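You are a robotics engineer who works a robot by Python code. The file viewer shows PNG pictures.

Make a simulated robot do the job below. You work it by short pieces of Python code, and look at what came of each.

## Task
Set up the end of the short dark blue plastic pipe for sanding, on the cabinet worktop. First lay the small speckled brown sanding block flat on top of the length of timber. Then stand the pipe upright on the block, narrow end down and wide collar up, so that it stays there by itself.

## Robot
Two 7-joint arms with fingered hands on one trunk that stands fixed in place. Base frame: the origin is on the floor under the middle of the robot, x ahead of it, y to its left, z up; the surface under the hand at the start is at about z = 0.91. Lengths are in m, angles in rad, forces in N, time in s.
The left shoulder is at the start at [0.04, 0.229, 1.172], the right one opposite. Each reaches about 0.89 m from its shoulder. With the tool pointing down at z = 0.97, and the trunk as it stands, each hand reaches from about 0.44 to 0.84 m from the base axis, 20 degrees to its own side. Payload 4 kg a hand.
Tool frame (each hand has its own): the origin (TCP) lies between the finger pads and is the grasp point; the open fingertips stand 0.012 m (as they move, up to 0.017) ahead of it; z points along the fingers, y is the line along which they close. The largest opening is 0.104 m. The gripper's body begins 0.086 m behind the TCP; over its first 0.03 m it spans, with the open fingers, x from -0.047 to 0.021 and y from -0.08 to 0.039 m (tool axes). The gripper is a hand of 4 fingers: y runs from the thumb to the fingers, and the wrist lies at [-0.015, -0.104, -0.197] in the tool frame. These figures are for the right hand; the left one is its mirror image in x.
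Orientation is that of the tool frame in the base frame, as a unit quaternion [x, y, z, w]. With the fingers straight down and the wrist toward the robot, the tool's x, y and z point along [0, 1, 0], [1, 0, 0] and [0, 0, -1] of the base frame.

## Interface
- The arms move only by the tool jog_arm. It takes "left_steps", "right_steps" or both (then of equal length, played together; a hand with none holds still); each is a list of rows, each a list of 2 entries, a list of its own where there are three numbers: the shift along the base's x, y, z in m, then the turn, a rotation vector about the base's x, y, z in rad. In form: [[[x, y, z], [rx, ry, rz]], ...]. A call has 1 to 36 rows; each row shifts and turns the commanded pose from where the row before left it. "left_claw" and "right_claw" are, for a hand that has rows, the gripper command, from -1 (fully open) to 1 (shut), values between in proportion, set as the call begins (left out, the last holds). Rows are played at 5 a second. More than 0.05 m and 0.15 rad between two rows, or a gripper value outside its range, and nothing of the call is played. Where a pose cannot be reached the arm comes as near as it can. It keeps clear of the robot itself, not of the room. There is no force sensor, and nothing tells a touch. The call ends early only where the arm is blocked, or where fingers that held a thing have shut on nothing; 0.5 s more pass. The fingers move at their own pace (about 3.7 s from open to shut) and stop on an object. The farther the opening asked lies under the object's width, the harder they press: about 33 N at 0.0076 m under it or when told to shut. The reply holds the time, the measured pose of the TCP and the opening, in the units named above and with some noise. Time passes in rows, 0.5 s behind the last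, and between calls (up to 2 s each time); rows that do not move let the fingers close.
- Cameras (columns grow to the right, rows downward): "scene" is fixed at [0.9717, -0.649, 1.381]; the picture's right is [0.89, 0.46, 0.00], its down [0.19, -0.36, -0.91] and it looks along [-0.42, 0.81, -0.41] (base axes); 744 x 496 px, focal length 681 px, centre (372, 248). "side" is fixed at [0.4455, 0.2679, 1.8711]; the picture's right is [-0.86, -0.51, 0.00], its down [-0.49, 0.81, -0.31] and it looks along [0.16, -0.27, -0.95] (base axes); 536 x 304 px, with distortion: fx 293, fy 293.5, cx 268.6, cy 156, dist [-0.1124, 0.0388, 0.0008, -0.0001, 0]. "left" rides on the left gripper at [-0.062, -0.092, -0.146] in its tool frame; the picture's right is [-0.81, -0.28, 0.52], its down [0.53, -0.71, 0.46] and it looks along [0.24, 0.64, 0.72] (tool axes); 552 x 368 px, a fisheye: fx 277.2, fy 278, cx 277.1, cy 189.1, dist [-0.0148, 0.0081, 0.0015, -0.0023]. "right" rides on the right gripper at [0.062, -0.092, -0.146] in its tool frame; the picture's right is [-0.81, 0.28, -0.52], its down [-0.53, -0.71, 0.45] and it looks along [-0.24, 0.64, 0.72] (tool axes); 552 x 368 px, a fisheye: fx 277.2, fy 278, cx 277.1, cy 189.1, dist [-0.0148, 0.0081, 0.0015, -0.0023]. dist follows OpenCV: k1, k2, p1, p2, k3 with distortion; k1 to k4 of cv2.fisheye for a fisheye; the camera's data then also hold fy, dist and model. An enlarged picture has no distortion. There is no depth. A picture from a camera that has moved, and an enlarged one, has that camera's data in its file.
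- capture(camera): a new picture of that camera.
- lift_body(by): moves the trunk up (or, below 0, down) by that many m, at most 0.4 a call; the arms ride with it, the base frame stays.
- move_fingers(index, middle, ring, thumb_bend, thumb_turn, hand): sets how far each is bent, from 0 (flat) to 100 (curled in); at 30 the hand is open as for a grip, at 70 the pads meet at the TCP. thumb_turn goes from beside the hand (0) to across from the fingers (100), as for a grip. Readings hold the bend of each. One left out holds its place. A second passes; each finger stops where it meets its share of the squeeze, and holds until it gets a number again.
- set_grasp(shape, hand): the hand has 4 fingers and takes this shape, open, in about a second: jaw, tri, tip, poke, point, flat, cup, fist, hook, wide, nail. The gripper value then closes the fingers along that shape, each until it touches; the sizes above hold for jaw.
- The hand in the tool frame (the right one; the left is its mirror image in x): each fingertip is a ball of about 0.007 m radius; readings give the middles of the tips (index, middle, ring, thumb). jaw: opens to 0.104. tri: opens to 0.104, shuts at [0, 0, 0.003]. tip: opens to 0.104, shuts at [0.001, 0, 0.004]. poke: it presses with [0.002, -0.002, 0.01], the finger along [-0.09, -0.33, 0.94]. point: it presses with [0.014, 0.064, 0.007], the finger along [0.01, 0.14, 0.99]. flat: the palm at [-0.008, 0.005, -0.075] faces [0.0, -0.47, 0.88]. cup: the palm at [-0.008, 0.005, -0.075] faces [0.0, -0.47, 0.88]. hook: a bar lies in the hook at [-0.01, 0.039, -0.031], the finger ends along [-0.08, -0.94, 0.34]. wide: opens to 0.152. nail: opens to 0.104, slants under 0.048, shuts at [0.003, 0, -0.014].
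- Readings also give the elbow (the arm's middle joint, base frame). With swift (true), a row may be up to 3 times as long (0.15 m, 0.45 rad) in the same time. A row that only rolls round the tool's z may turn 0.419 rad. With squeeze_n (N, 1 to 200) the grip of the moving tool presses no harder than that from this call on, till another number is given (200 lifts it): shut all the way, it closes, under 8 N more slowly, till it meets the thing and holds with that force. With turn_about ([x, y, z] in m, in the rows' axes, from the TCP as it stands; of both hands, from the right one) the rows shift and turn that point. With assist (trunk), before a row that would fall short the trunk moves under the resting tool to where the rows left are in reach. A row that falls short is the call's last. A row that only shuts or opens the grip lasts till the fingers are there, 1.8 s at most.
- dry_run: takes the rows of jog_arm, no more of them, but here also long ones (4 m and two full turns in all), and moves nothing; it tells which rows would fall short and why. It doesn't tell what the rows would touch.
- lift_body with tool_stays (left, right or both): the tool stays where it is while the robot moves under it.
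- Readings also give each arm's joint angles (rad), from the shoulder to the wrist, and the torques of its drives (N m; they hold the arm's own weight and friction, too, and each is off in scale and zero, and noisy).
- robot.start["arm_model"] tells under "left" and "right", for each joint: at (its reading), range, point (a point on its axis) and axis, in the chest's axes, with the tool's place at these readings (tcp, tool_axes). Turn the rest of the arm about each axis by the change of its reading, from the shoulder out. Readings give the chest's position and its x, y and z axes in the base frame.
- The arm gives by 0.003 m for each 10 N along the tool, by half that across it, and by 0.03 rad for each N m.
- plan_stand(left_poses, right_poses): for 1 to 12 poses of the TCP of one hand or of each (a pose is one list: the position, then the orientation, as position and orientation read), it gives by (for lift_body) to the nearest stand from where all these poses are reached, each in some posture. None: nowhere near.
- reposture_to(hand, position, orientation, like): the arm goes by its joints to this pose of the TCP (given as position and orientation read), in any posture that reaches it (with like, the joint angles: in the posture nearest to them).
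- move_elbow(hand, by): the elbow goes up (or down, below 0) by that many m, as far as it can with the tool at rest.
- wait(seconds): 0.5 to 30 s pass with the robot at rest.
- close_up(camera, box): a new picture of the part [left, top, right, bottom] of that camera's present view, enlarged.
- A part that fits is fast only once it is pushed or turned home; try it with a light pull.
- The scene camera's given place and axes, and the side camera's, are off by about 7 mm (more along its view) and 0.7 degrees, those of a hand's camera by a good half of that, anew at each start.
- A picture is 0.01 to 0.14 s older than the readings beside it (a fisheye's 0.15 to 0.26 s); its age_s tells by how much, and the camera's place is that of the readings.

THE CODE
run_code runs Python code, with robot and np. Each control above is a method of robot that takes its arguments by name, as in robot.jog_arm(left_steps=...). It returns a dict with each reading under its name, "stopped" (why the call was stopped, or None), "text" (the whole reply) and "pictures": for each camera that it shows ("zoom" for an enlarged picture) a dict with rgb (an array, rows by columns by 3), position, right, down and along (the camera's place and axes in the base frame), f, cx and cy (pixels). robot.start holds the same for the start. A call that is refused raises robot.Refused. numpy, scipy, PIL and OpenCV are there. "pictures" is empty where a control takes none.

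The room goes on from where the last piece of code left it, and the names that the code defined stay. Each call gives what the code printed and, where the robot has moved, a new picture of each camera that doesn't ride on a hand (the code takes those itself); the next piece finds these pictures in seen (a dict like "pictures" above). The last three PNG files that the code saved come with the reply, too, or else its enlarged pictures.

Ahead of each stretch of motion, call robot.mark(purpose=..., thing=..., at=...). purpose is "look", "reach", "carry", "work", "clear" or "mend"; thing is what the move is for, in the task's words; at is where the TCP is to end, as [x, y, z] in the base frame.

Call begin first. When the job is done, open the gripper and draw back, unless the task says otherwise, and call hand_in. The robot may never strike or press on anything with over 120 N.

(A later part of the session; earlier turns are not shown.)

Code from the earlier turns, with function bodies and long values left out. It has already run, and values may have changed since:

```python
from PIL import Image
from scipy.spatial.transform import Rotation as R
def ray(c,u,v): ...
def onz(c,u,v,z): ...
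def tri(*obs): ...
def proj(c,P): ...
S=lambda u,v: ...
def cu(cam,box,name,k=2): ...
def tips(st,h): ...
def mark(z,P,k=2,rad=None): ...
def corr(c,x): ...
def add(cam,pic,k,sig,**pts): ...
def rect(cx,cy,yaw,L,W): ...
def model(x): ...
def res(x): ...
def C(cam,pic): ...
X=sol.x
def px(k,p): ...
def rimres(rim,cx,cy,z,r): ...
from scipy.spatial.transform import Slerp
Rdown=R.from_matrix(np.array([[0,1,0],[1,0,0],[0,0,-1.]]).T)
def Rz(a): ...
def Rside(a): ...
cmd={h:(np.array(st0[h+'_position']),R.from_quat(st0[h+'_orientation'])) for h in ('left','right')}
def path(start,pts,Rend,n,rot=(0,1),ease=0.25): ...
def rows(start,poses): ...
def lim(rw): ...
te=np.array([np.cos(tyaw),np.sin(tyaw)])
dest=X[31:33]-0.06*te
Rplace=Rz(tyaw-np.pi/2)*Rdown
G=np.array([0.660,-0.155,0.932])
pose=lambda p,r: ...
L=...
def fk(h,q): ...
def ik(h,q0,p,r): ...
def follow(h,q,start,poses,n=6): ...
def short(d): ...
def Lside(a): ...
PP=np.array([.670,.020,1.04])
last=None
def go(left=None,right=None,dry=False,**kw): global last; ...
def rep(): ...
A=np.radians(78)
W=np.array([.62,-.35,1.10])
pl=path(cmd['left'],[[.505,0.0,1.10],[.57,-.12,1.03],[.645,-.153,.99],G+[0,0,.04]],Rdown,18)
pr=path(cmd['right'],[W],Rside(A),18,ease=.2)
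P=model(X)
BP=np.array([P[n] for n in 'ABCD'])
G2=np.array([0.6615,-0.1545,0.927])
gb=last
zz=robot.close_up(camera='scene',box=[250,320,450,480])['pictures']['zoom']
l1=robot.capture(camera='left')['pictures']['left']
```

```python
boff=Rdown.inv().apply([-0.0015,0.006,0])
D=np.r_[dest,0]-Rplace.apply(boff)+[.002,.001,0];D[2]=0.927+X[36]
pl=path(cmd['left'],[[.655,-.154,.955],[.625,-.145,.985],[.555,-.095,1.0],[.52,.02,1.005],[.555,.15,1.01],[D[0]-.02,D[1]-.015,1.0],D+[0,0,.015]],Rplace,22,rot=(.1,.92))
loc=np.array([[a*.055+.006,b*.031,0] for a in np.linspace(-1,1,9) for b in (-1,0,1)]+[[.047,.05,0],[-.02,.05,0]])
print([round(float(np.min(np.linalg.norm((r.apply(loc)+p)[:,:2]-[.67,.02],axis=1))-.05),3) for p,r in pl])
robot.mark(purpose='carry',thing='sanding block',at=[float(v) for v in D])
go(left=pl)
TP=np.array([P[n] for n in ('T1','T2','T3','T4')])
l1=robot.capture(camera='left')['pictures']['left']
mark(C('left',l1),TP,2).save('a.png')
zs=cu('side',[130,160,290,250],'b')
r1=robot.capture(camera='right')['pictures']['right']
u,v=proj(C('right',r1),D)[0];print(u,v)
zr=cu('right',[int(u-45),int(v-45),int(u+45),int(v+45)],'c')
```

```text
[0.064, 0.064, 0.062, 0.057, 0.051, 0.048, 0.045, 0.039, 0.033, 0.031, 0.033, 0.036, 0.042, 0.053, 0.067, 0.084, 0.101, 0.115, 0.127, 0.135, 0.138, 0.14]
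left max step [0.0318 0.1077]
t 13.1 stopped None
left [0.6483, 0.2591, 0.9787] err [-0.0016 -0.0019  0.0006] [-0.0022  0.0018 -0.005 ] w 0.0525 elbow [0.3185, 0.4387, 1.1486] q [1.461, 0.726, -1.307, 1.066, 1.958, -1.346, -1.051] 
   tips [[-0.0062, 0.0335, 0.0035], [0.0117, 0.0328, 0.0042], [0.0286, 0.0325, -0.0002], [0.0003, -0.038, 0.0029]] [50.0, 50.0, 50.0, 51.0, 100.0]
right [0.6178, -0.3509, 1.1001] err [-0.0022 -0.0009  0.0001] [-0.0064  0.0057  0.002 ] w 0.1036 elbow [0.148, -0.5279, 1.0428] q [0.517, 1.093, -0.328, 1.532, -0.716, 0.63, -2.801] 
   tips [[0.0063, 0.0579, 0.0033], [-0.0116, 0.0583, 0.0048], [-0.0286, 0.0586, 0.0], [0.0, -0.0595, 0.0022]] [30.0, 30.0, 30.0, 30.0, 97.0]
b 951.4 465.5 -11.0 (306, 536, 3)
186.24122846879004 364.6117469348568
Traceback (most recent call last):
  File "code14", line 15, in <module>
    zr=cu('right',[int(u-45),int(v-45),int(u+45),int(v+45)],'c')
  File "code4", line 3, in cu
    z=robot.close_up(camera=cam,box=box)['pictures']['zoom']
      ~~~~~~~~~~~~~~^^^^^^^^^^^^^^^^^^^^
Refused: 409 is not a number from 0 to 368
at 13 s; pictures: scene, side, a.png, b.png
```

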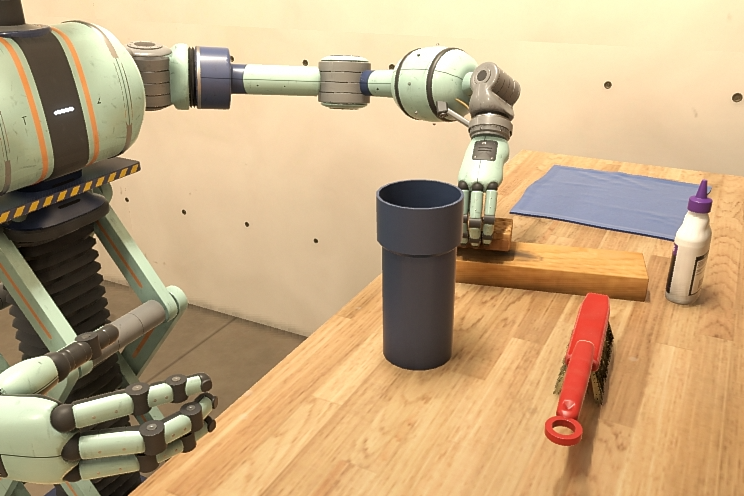

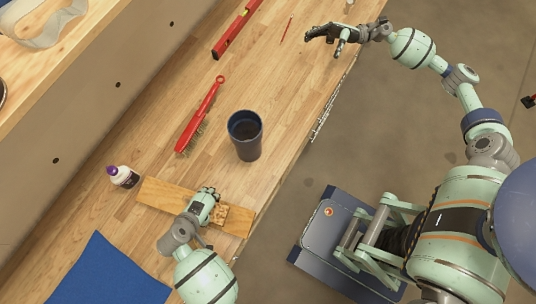

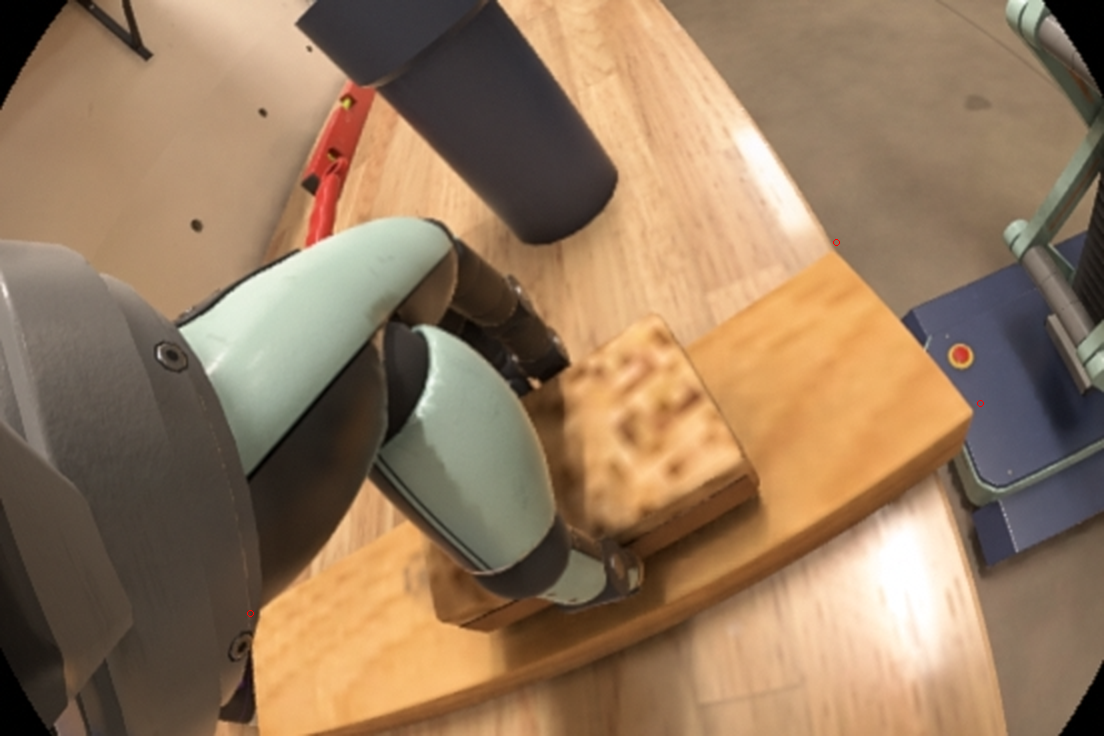

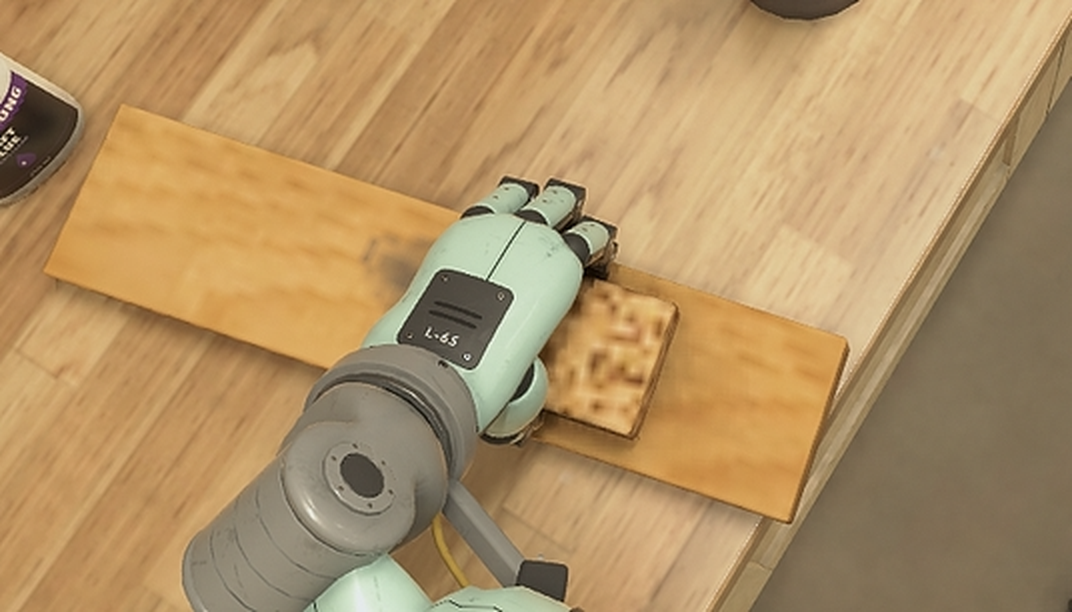

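```python
zg=cu('scene',[445,205,545,275],'a',1)
c=C('side',zs)
for p in ((677,308),(630,431)): 
    q=onz(c,p[0]/2,p[1]/2,0.988);print(q,(q[:2]-X[31:33])@[-te[1],te[0]],(q[:2]-X[31:33])@te)
for p in ((846,340),(789,516),(123,104),(45,271)): 
    q=onz(c,p[0]/2,p[1]/2,0.947);print(q,(q[:2]-X[31:33])@[-te[1],te[0]],(q[:2]-X[31:33])@te)
def T(st,h): return np.array(st[h+'_position']),R.from_quat(st[h+'_orientation'])
p0,r0_=T(gb,'left');p1,r1_=T(last,'left')
BB=np.array([P[n] for n in ('A','B','C','D','Ab','Bb','Cb','Db')])+[-.001,0,0]
BN=r1_.apply(r0_.inv().apply(BB-p0))+p1;print(BN)
mark(C('scene',zg),np.vstack([BN,[P['T1']*a+P['T4']*(1-a) for a in (.4,.5,.6)]]),1).save('a.png')
```

```text
a 4828.0 -499.5 304.7 (496, 744, 3)
[0.6068 0.2229 0.988 ] -0.027916811711038676 -0.11463858770142173
[0.5945 0.28   0.988 ] 0.030421114151570477 -0.1132830621749599
[0.5368 0.1916 0.947 ] -0.04200237814159019 -0.19003012294627442
[0.5166 0.2743 0.947 ] 0.04304376284803423 -0.19030377725104136
[0.9063 0.2786 0.947 ] -0.04374289948079905 0.18961355288148374
[0.8863 0.3637 0.947 ] 0.04369985225998783 0.190036452920457
[[0.5939 0.2788 0.9883]
 [0.6076 0.2192 0.9884]
 [0.7139 0.2436 0.9878]
 [0.7003 0.3032 0.9877]
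 [0.5938 0.2787 0.9621]
 [0.6074 0.2191 0.9623]
 [0.7138 0.2435 0.9617]
 [0.7001 0.3031 0.9616]]
at 13 s; pictures: a.png
```

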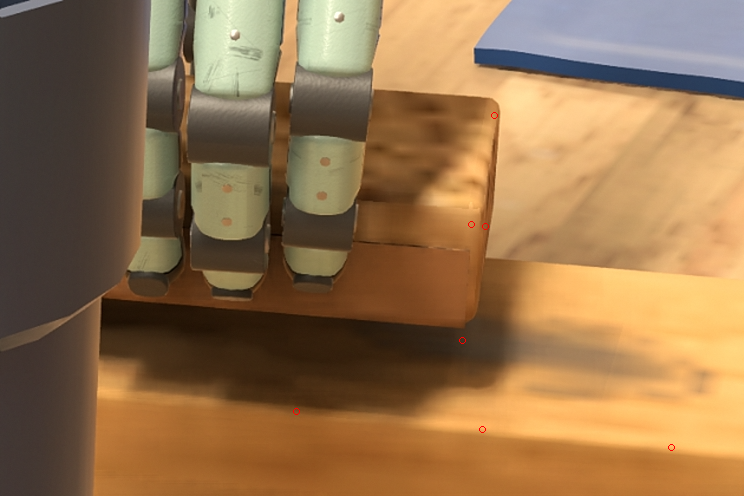

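```python
D2=cmd['left'][0]+[0,0,-.0175]
robot.mark(purpose='carry',thing='sanding block',at=[float(v) for v in D2])
go(left=path(cmd['left'],[D2],Rplace,4))
zg=cu('scene',[445,205,545,275],'a',1)
l1=robot.capture(camera='left')['pictures']['left']
mark(C('left',l1),TP,2).save('b.png')
print(last['left_joint torques'])
```

```text
left max step [0.0053 0.    ]
t 14.2 stopped None
left [0.6502, 0.2601, 0.9659] err [ 0.0003 -0.0009  0.0053] [-0.0015 -0.0042  0.001 ] w 0.0524 elbow [0.3149, 0.436, 1.1483] q [1.461, 0.73, -1.356, 1.066, 1.986, -1.304, -1.073] 
   tips [[-0.0062, 0.0335, 0.0035], [0.0117, 0.0328, 0.0042], [0.0286, 0.0325, -0.0002], [0.0006, -0.038, 0.0032]] [50.0, 50.0, 50.0, 51.0, 100.0]
right [0.617, -0.3511, 1.1006] err [-0.003  -0.0011  0.0006] [-0.0064  0.0057  0.002 ] w 0.1036 elbow [0.1491, -0.5303, 1.0407] q [0.518, 1.094, -0.328, 1.532, -0.716, 0.63, -2.8] 
   tips [[0.0063, 0.0579, 0.0033], [-0.0116, 0.0583, 0.0048], [-0.0286, 0.0586, 0.0], [0.0, -0.0595, 0.0022]] [30.0, 30.0, 30.0, 30.0, 97.0]
a 4828.0 -499.5 304.7 (496, 744, 3)
[16.15, 0.83, 7.12, 1.59, 0.31, 0.04, 0.05]
at 14 s; pictures: scene, side, a.png, b.png
```

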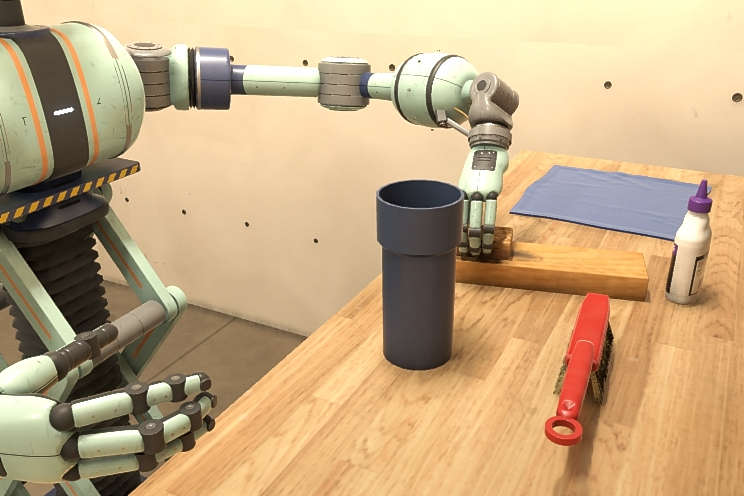

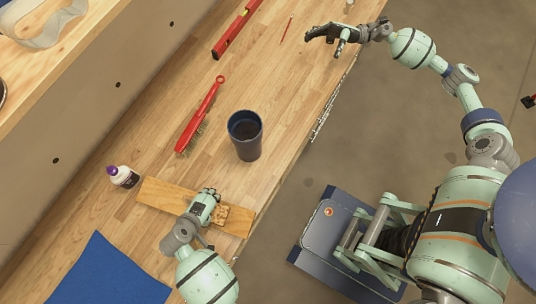

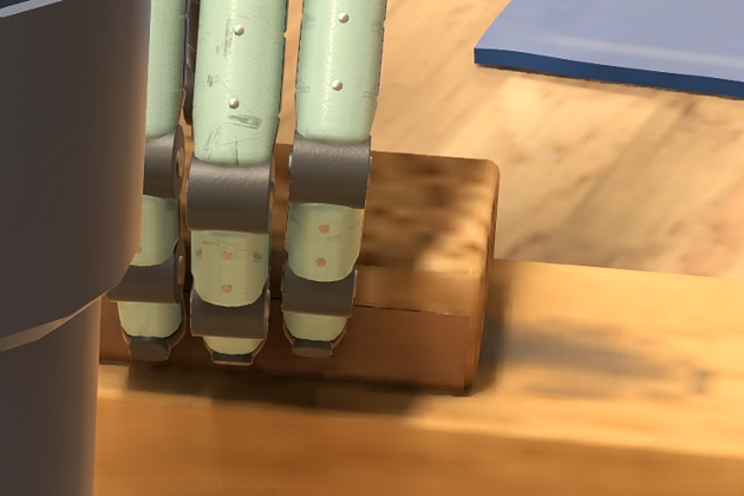

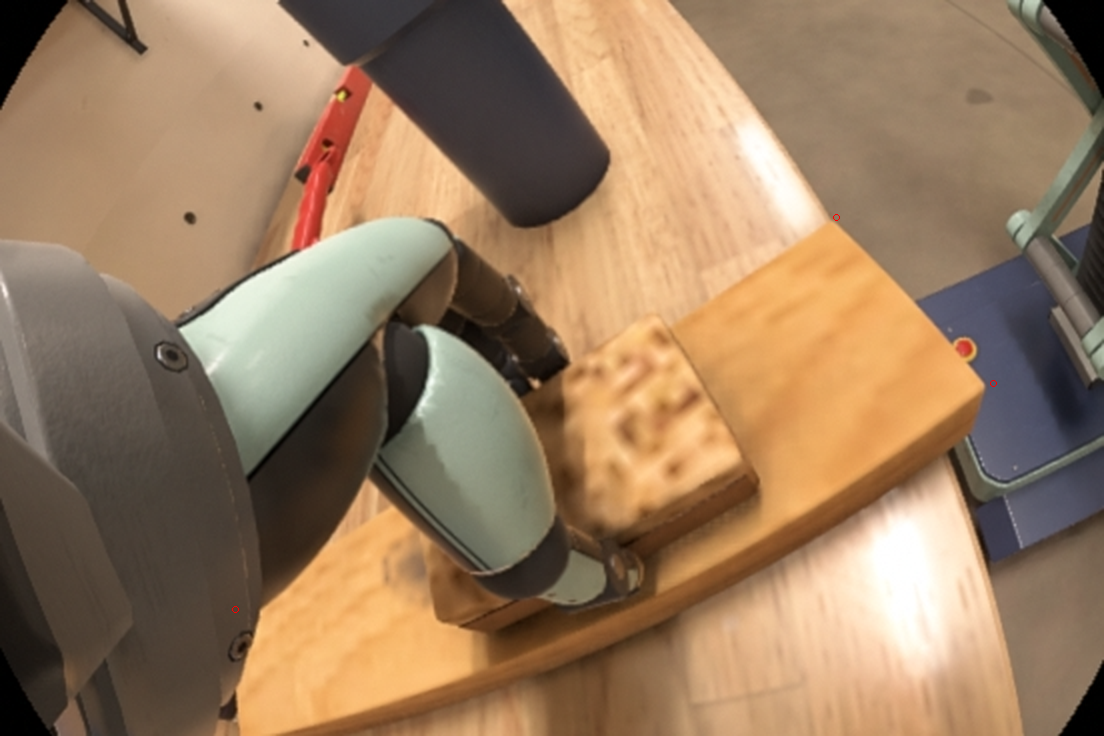

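```python
PARK=np.array([.53,.47,1.10])
robot.mark(purpose='clear',thing='sanding block',at=[float(v) for v in PARK])
c0=cmd['left'][0]
go(left=[(c0+[0,0,.004],Rplace),(c0+[0,0,.005],Rplace),(c0+[0,0,.005],Rplace)],left_claw=-0.7)
PP=np.array([.670,.020,1.032]);Rp=Rside(A);zz=Rp.apply([0,0,1])
off=np.array([.0022,.001,0])
pl=path(cmd['left'],[c0+[-.002,.002,.04],c0+[-.03,.05,.095],PARK],Rplace,14)
pr=path(cmd['right'],[PP-.20*zz+[0,0,.02]+off,PP-.075*zz+off],Rp,14)
ext=[(PP+off,Rp),(PP+off+[0,0,.09],Rp),(np.r_[dest,1.12],Rp),(np.r_[dest,1.095],Rp)]
print(short(robot.dry_run(left_steps=rows(cmd['left'],pl+[pl[-1]]*4),right_steps=rows(cmd['right'],pr+ext))))
if last['left_gripper_width']>0.075:
    robot.mark(purpose='reach',thing='pipe',at=[float(v) for v in PP])
    last=robot.set_grasp(shape='wide',hand='right')
    go(left=pl,right=pr)
    r1=robot.capture(camera='right')['pictures']['right']
    mark(C('right',r1),[[.67+.0445*np.cos(a),.02+.0445*np.sin(a),.911] for a in np.arange(12)*np.pi/6],2).save('a.png')
    zs=cu('side',[170,85,330,235],'b')
    zg=robot.close_up(camera='scene',box=[240,160,540,390])['pictures']['zoom']
    mark(C('scene',zg),tips(last,'right'),1,.007).save('c.png')
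```

```text
left max step [0.004 0.   ]
t 15.3 stopped None
left [0.6495, 0.2604, 0.965] err [-0.0004 -0.0006 -0.0006] [-0.002  -0.0002 -0.003 ] w 0.0717 elbow [0.3153, 0.4363, 1.1487] q [1.463, 0.731, -1.354, 1.07, 1.984, -1.311, -1.068] 
   tips [[-0.0063, 0.042, 0.003], [0.0107, 0.0428, 0.0044], [0.0282, 0.0416, 0.0004], [0.0011, -0.0459, 0.0033]] [43.0, 43.0, 44.0, 43.0, 99.0]
right [0.6178, -0.3508, 1.1002] err [-0.0022 -0.0008  0.0002] [-0.0064  0.0057  0.002 ] w 0.1036 elbow [0.1492, -0.5293, 1.0414] q [0.518, 1.094, -0.328, 1.532, -0.716, 0.63, -2.8] 
   tips [[0.0063, 0.0579, 0.0033], [-0.0116, 0.0583, 0.0048], [-0.0286, 0.0586, 0.0], [0.0, -0.0595, 0.0022]] [30.0, 30.0, 30.0, 30.0, 97.0]
{'every row is in reach': ''}
at 15 s; pictures: scene, side
```

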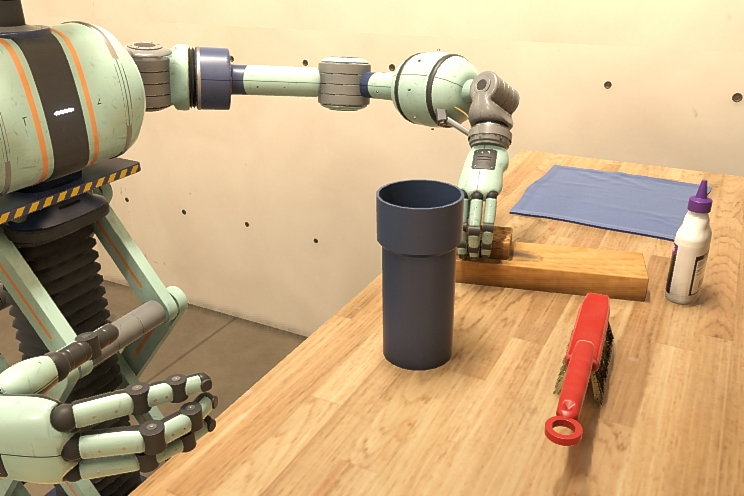

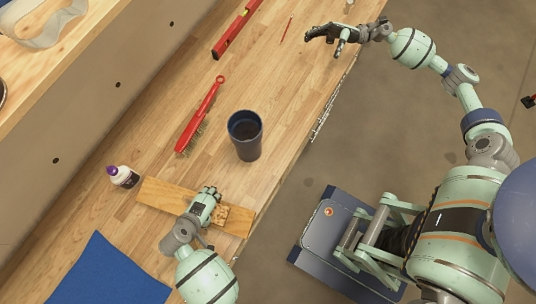

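```python
robot.mark(purpose='reach',thing='pipe',at=[float(v) for v in PP])
last=robot.set_grasp(shape='wide',hand='right');print(last['left_gripper_width'],last['right_gripper_width'])
go(left=pl,right=pr)
r1=robot.capture(camera='right')['pictures']['right']
mark(C('right',r1),[[.67+.0445*np.cos(a),.02+.0445*np.sin(a),.911] for a in np.arange(12)*np.pi/6],2).save('a.png')
zs=cu('side',[170,85,330,235],'b')
zg=robot.close_up(camera='scene',box=[240,160,540,390])['pictures']['zoom']
mark(C('scene',zg),tips(last,'right'),1,.007).save('c.png')
```

```text
0.088 0.1503
left max step [0.0265 0.    ]
right max step [0.0268 0.    ]
t 20.4 stopped None
left [0.5281, 0.4692, 1.0999] err [-0.0019 -0.0008 -0.0001] [ 0.     0.    -0.003] w 0.088 elbow [0.2046, 0.5304, 1.1968] q [1.662, 1.148, -1.272, 1.126, 2.079, -1.735, -1.211] 
   tips [[-0.0063, 0.0511, 0.0041], [0.0115, 0.0509, 0.0038], [0.0275, 0.0512, 0.0001], [-0.0007, -0.0521, 0.0034]] [36.0, 36.0, 37.0, 37.0, 98.0]
right [0.655, -0.0511, 1.0309] err [-0.0016  0.0013 -0.0011] [0.0033 0.0027 0.002 ] w 0.1519 elbow [0.2836, -0.4524, 1.0744] q [1.169, 0.785, -1.45, 1.698, -0.908, -0.239, -2.531] 
   tips [[0.0069, 0.0826, -0.0138], [-0.0114, 0.0825, -0.0128], [-0.0283, 0.0828, -0.0172], [0.0002, -0.0844, -0.0143]] [14.0, 16.0, 13.0, 0.0, 100.0]
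b 587.8 306.3 144.9 (306, 536, 3)
at 20 s; pictures: scene, side, a.png, b.png, c.png
```

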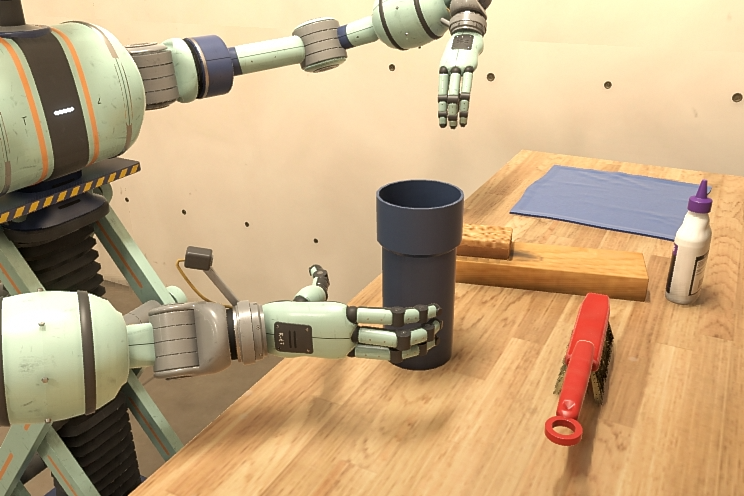

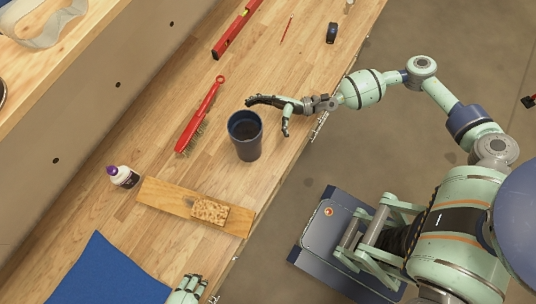

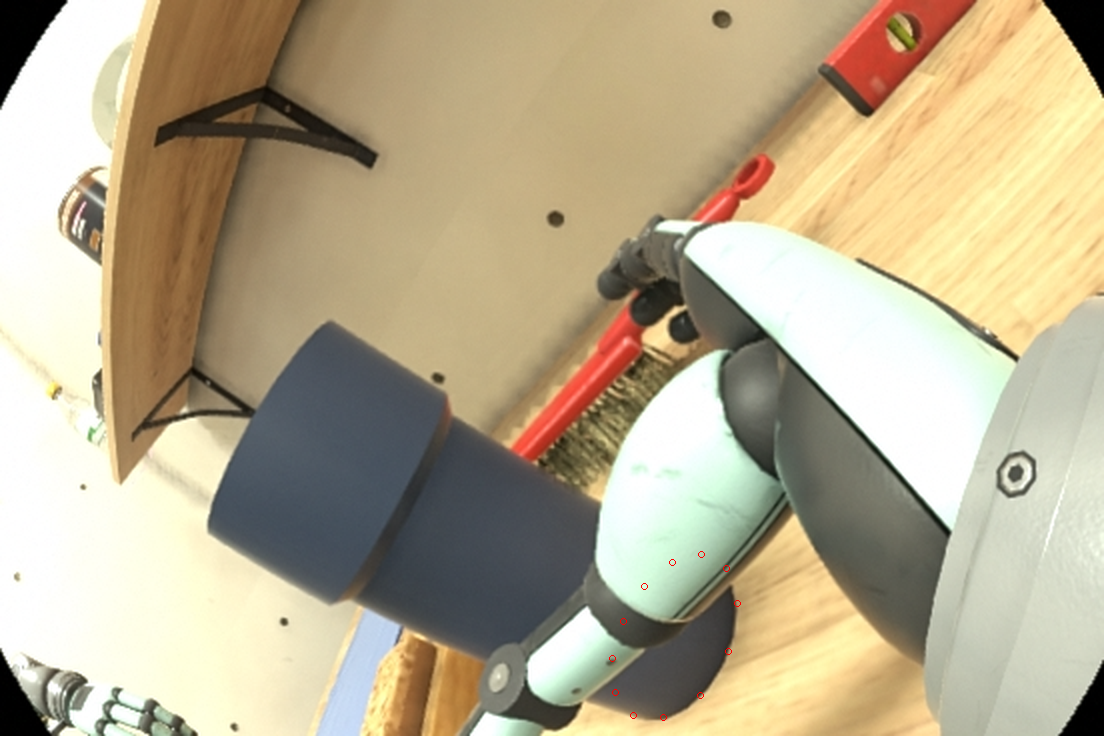

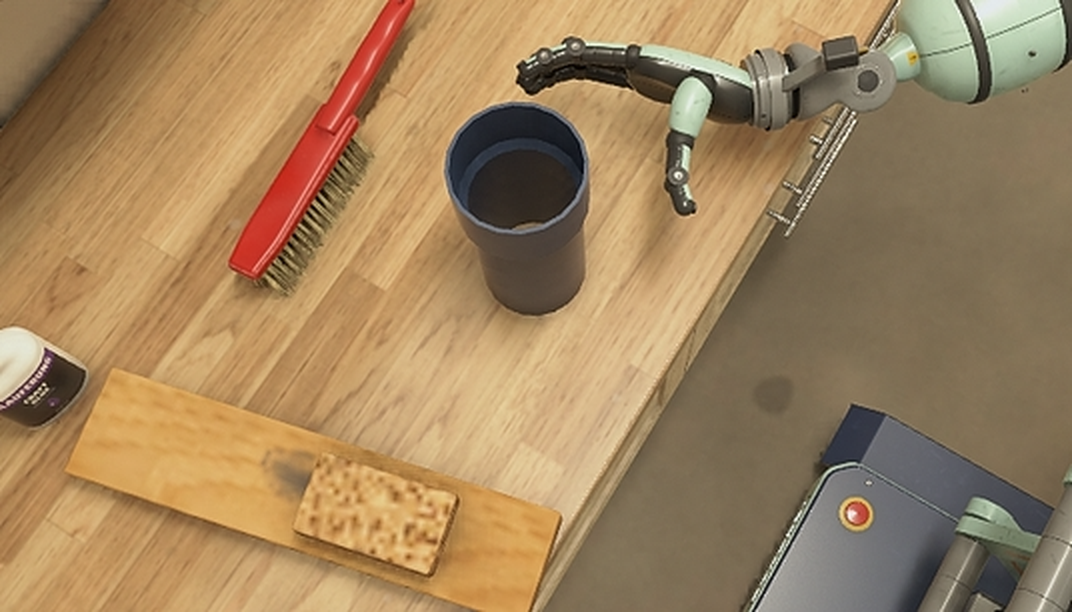

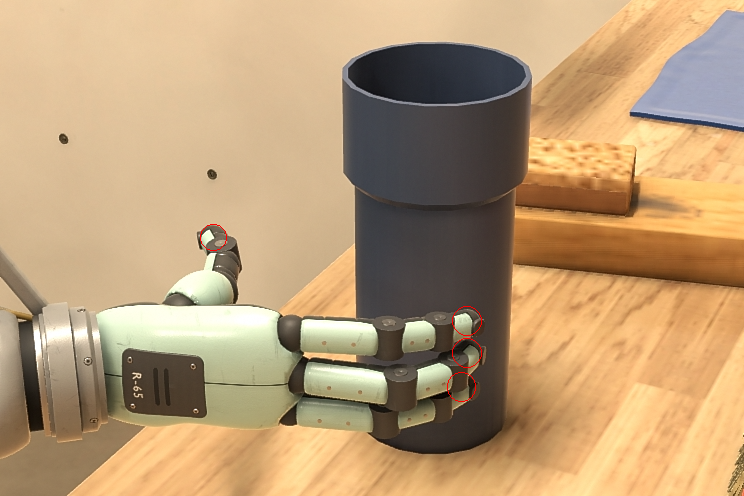

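```python
GP=PP+0.002*zz+[.0018,-.0005,0.001]
robot.mark(purpose='reach',thing='pipe',at=[float(v) for v in GP])
go(right=path(cmd['right'],[GP],Rp,6),right_claw=-0.55)
r1=robot.capture(camera='right')['pictures']['right']
mark(C('right',r1),[[.67+.0445*np.cos(a),.02+.0445*np.sin(a),1.032] for a in np.arange(12)*np.pi/6],2).save('a.png')
zs=cu('side',[205,95,305,170],'b')
zb=cu('side',[175,185,245,235],'c')
p,r=T(last,'right');print('pipe in tool',r.inv().apply(np.array([.6703,.02,1.032])-p))
```

```text
right max step [0.0153 0.    ]
t 22.0 stopped None
left [0.5281, 0.4692, 1.1] err [-0.0019 -0.0008  0.    ] [ 0.0022 -0.0018 -0.003 ] w 0.088 elbow [0.2046, 0.5304, 1.1968] q [1.662, 1.148, -1.272, 1.126, 2.079, -1.735, -1.211] 
   tips [[-0.0063, 0.0511, 0.0041], [0.0115, 0.0509, 0.0038], [0.0275, 0.0512, 0.0001], [-0.0007, -0.0521, 0.0034]] [36.0, 36.0, 37.0, 37.0, 98.0]
right [0.6712, 0.0219, 1.032] err [-0.001   0.0004 -0.001 ] [0.0011 0.0009 0.002 ] w 0.1171 elbow [0.3277, -0.3978, 1.0875] q [1.281, 0.604, -1.588, 1.606, -0.759, -0.356, -2.611] 
   tips [[0.0057, 0.0632, -0.0014], [-0.011, 0.0654, 0.0002], [-0.0282, 0.0666, -0.0046], [-0.0006, -0.0663, -0.0017]] [28.0, 27.0, 26.0, 14.0, 97.0]
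b 1185.9 323.8 249.2 (306, 536, 3)
c 1748.0 622.8 -172.9 (306, 536, 3)
pipe in tool [ 0.     -0.0005 -0.002 ]
at 22 s; pictures: scene, side, a.png, b.png, c.png
```

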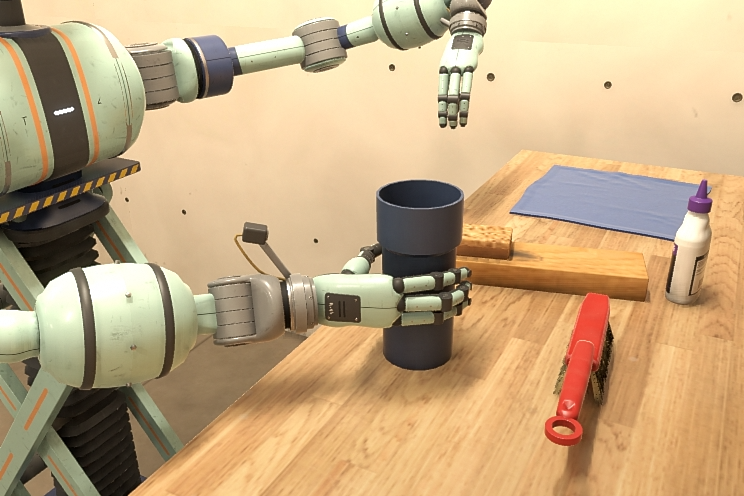

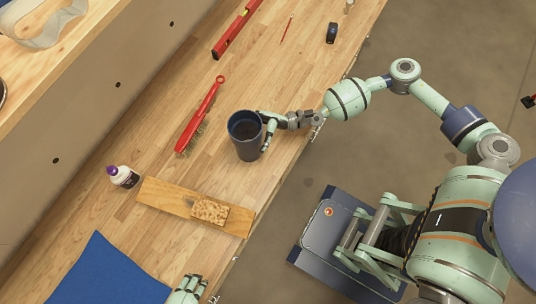

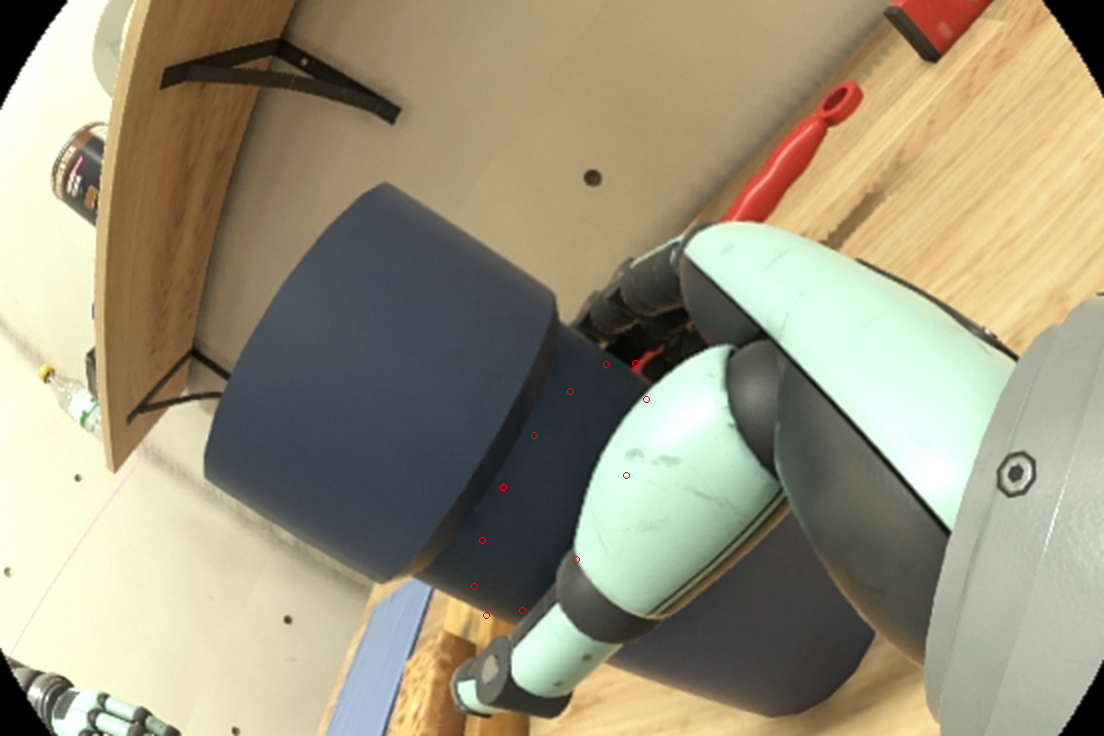

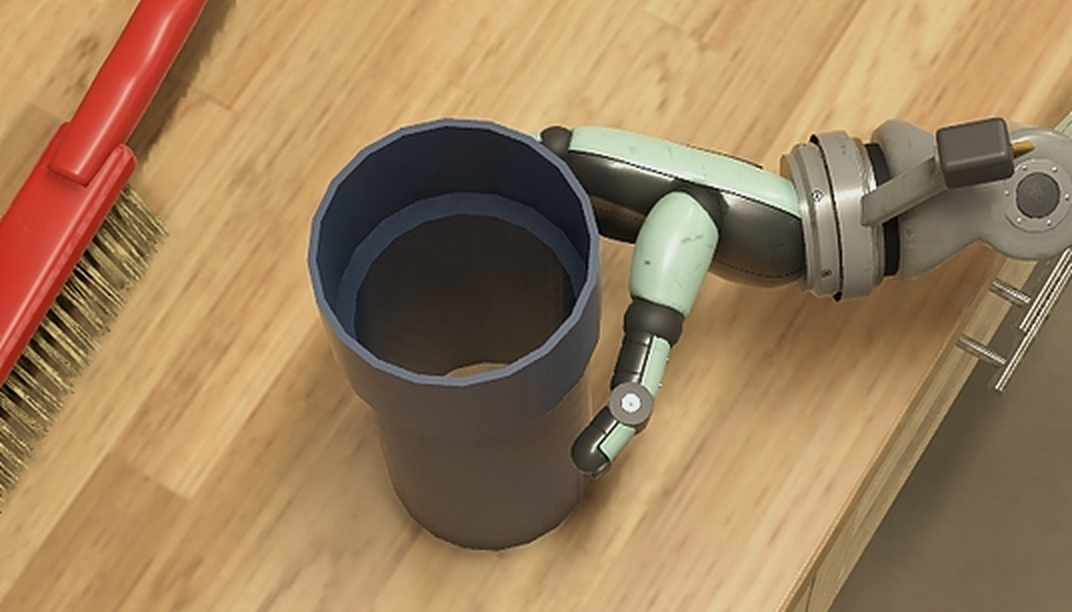

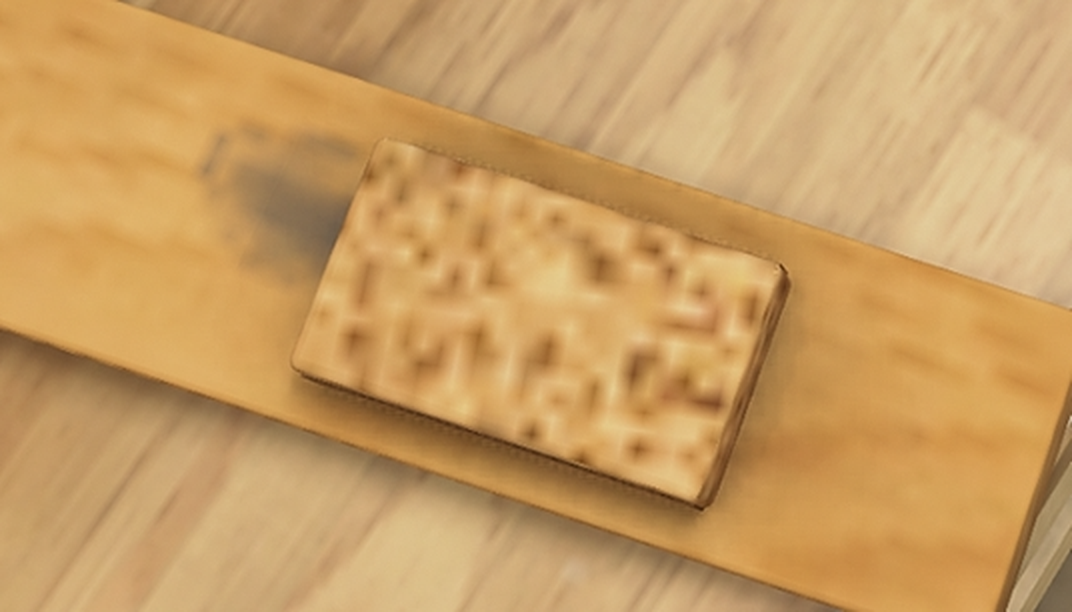

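```python
ztop=0.911+0.038+0.026
BC=np.array([onz(C('side',zb),u/2,v/2,ztop) for u,v in ((380,135),(783,264),(700,502),(289,367))]);print(BC,BC.mean(0))
go(right=[cmd['right']],right_claw=1,squeeze_n=25)
gp=last;print(gp['right_joint torques'])
def ring(c,ax,r,n=16):
    ax=np.array(ax,float);ax/=np.linalg.norm(ax);e=np.cross(ax,[0,1,0]);e/=np.linalg.norm(e);f=np.cross(ax,e)
    return np.array([np.array(c)+r*(np.cos(a)*e+np.sin(a)*f) for a in np.arange(n)*2*np.pi/n])
PIPE=np.vstack([ring([.6703,.02,.911],[0,0,1],.0444),ring([.6703,.02,1.120],[0,0,1],.0494)])
rg=robot.capture(camera='right')['pictures']['right']
mark(C('right',rg),PIPE,2).save('a.png')
zs=robot.close_up(camera='side',box=[205,95,305,170])['pictures']['zoom'];mark(C('side',zs),PIPE,2).save('b.png')
zg=robot.close_up(camera='scene',box=[320,160,520,390])['pictures']['zoom'];mark(C('scene',zg),PIPE,2).save('c.png')
```

```text
[[0.7147 0.2483 0.975 ]
 [0.6078 0.2224 0.975 ]
 [0.5931 0.2823 0.975 ]
 [0.7001 0.3081 0.975 ]] [0.6539 0.2653 0.975 ]
right max step [0. 0.]
t 24.3 stopped None
left [0.5281, 0.4693, 1.1] err [-0.0019 -0.0007  0.    ] [ 0.0022 -0.0018 -0.003 ] w 0.088 elbow [0.2046, 0.5304, 1.1968] q [1.662, 1.148, -1.272, 1.126, 2.079, -1.735, -1.211] 
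   tips [[-0.0063, 0.0511, 0.0041], [0.0115, 0.0509, 0.0038], [0.0275, 0.0512, 0.0001], [-0.0007, -0.0521, 0.0034]] [36.0, 36.0, 37.0, 37.0, 98.0]
right [0.6709, 0.0221, 1.0317] err [-0.0013  0.0006 -0.0013] [ 0.0009 -0.0011  0.004 ] w 0.0814 elbow [0.3277, -0.3978, 1.0875] q [1.279, 0.604, -1.587, 1.607, -0.763, -0.356, -2.611] 
   tips [[0.0067, 0.044, 0.0041], [-0.0111, 0.0451, 0.0044], [-0.0272, 0.0456, 0.0002], [0.0006, -0.0501, 0.003]] [41.0, 41.0, 41.0, 37.0, 98.0]
[16.91, 1.97, 9.07, 0.81, -0.29, -0.77, -0.19]
at 24 s; pictures: scene, side, a.png, b.png, c.png
```

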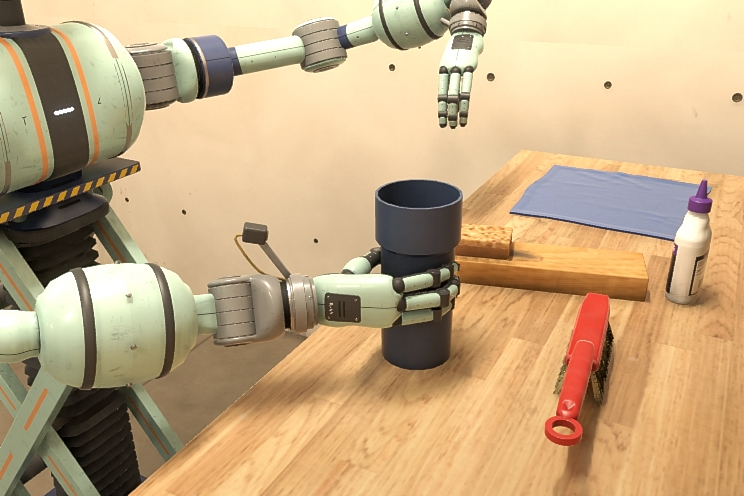

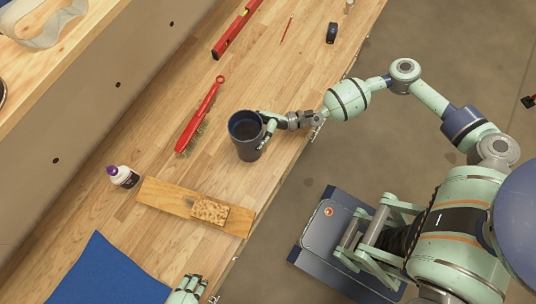

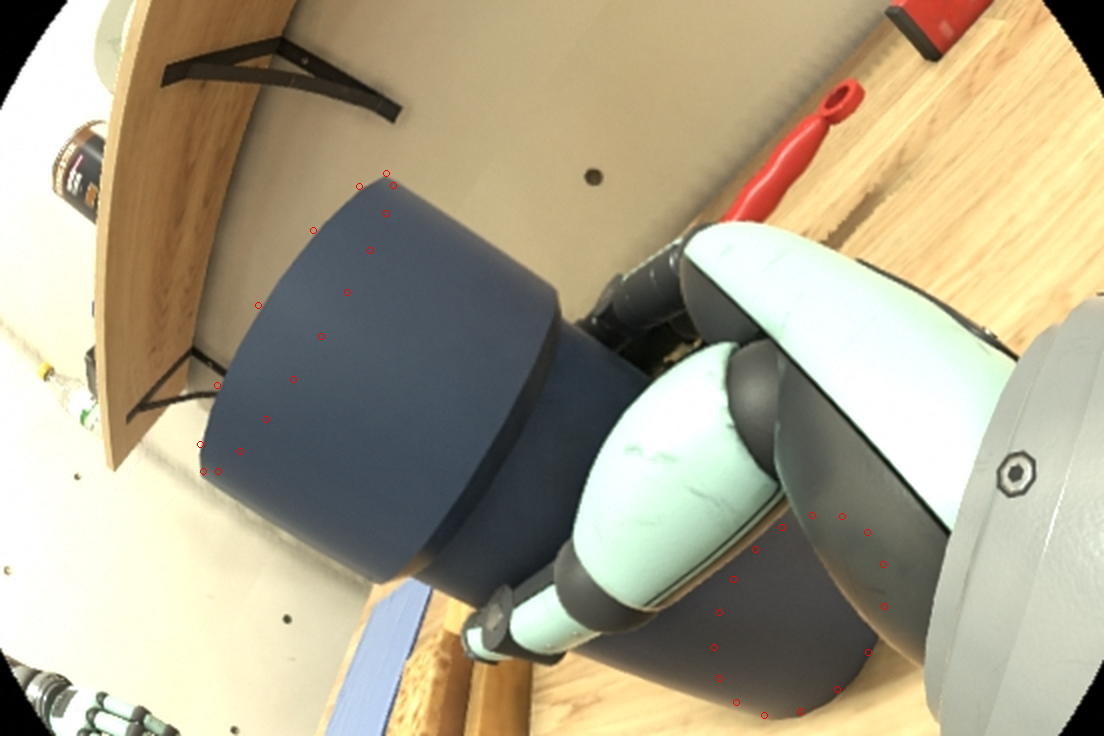

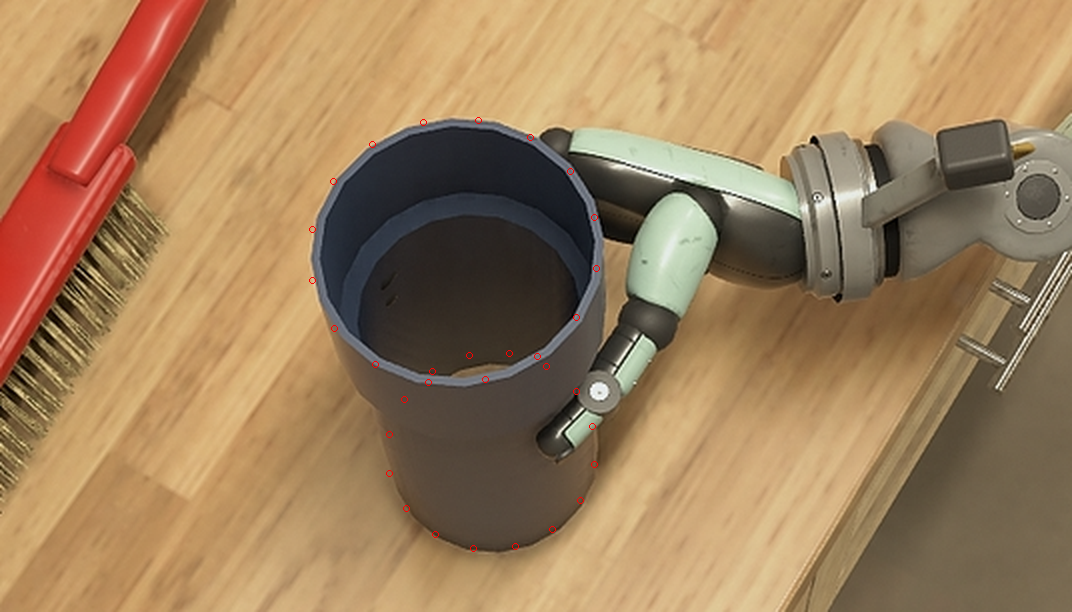

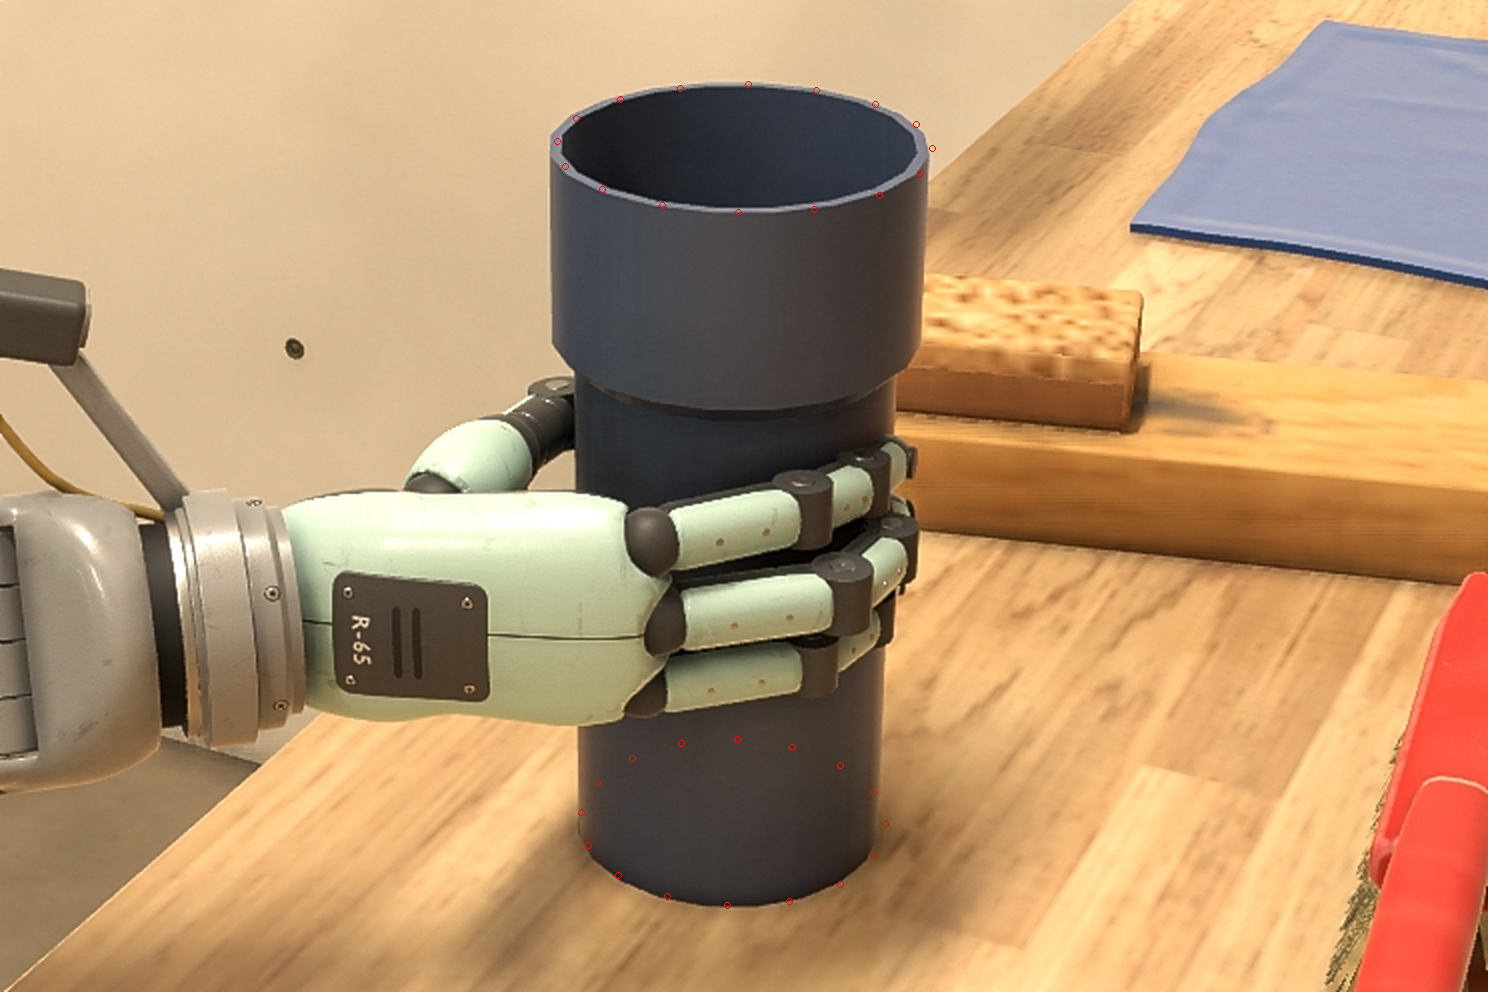

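```python
pc0=np.array([.6683,.020,.911]);delta=BC.mean(0)-pc0;c0=cmd['right'][0];E=c0+delta
pr=path(cmd['right'],[c0+[0,.004,.03],c0+[-.003,.05,.078],c0+[-.008,.14,.097],E+[0,-.025,.027],E+[0,0,.014]],Rp,16)
robot.mark(purpose='carry',thing='pipe',at=[float(v) for v in E])
go(right=pr);print(last['right_joint torques'])
p0,r0_=T(gp,'right');p1,r1_=T(last,'right')
PN=r1_.apply(r0_.inv().apply(PIPE+[-.002,0,0]-p0))+p1;print(PN[:16].mean(0),PN[16:].mean(0))
rh=robot.capture(camera='right')['pictures']['right'];lh=robot.capture(camera='left')['pictures']['left']
Image.fromarray(np.vstack([np.array(mark(C('right',rh),PN,2)),np.array(mark(C('left',lh),PN,2))])).save('a.png')
zs=robot.close_up(camera='side',box=[150,165,260,245])['pictures']['zoom'];mark(C('side',zs),PN,2).save('b.png')
zg=robot.close_up(camera='scene',box=[410,55,540,275])['pictures']['zoom'];mark(C('scene',zg),np.vstack([PN,BC]),2).save('c.png')
```

```text
right max step [0.0228 0.    ]
t 28.6 stopped None
left [0.5297, 0.4687, 1.0992] err [-0.0003 -0.0013 -0.0008] [ 0.0018  0.0022 -0.003 ] w 0.088 elbow [0.2085, 0.5296, 1.1957] q [1.667, 1.145, -1.272, 1.119, 2.077, -1.74, -1.211] 
   tips [[-0.0063, 0.0511, 0.0041], [0.0115, 0.0509, 0.0038], [0.0275, 0.0512, 0.0001], [-0.0007, -0.0521, 0.0034]] [36.0, 36.0, 37.0, 37.0, 98.0]
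right [0.6554, 0.2684, 1.1112] err [-0.0024  0.0017  0.0002] [0.0011 0.0009 0.002 ] w 0.0814 elbow [0.3815, -0.1934, 1.1717] q [1.595, -0.021, -1.813, 1.288, -0.253, -0.618, -2.738] 
   tips [[0.0049, 0.0455, 0.0036], [-0.0111, 0.0451, 0.0044], [-0.0272, 0.0456, 0.0002], [0.0002, -0.0496, 0.0023]] [41.0, 41.0, 41.0, 37.0, 99.0]
[20.26, 1.51, 9.28, -1.2, -0.81, -0.81, -0.17]
[0.6526 0.2663 0.9905] [0.653  0.2663 1.1995]
at 29 s; pictures: scene, side, a.png, b.png, c.png
```

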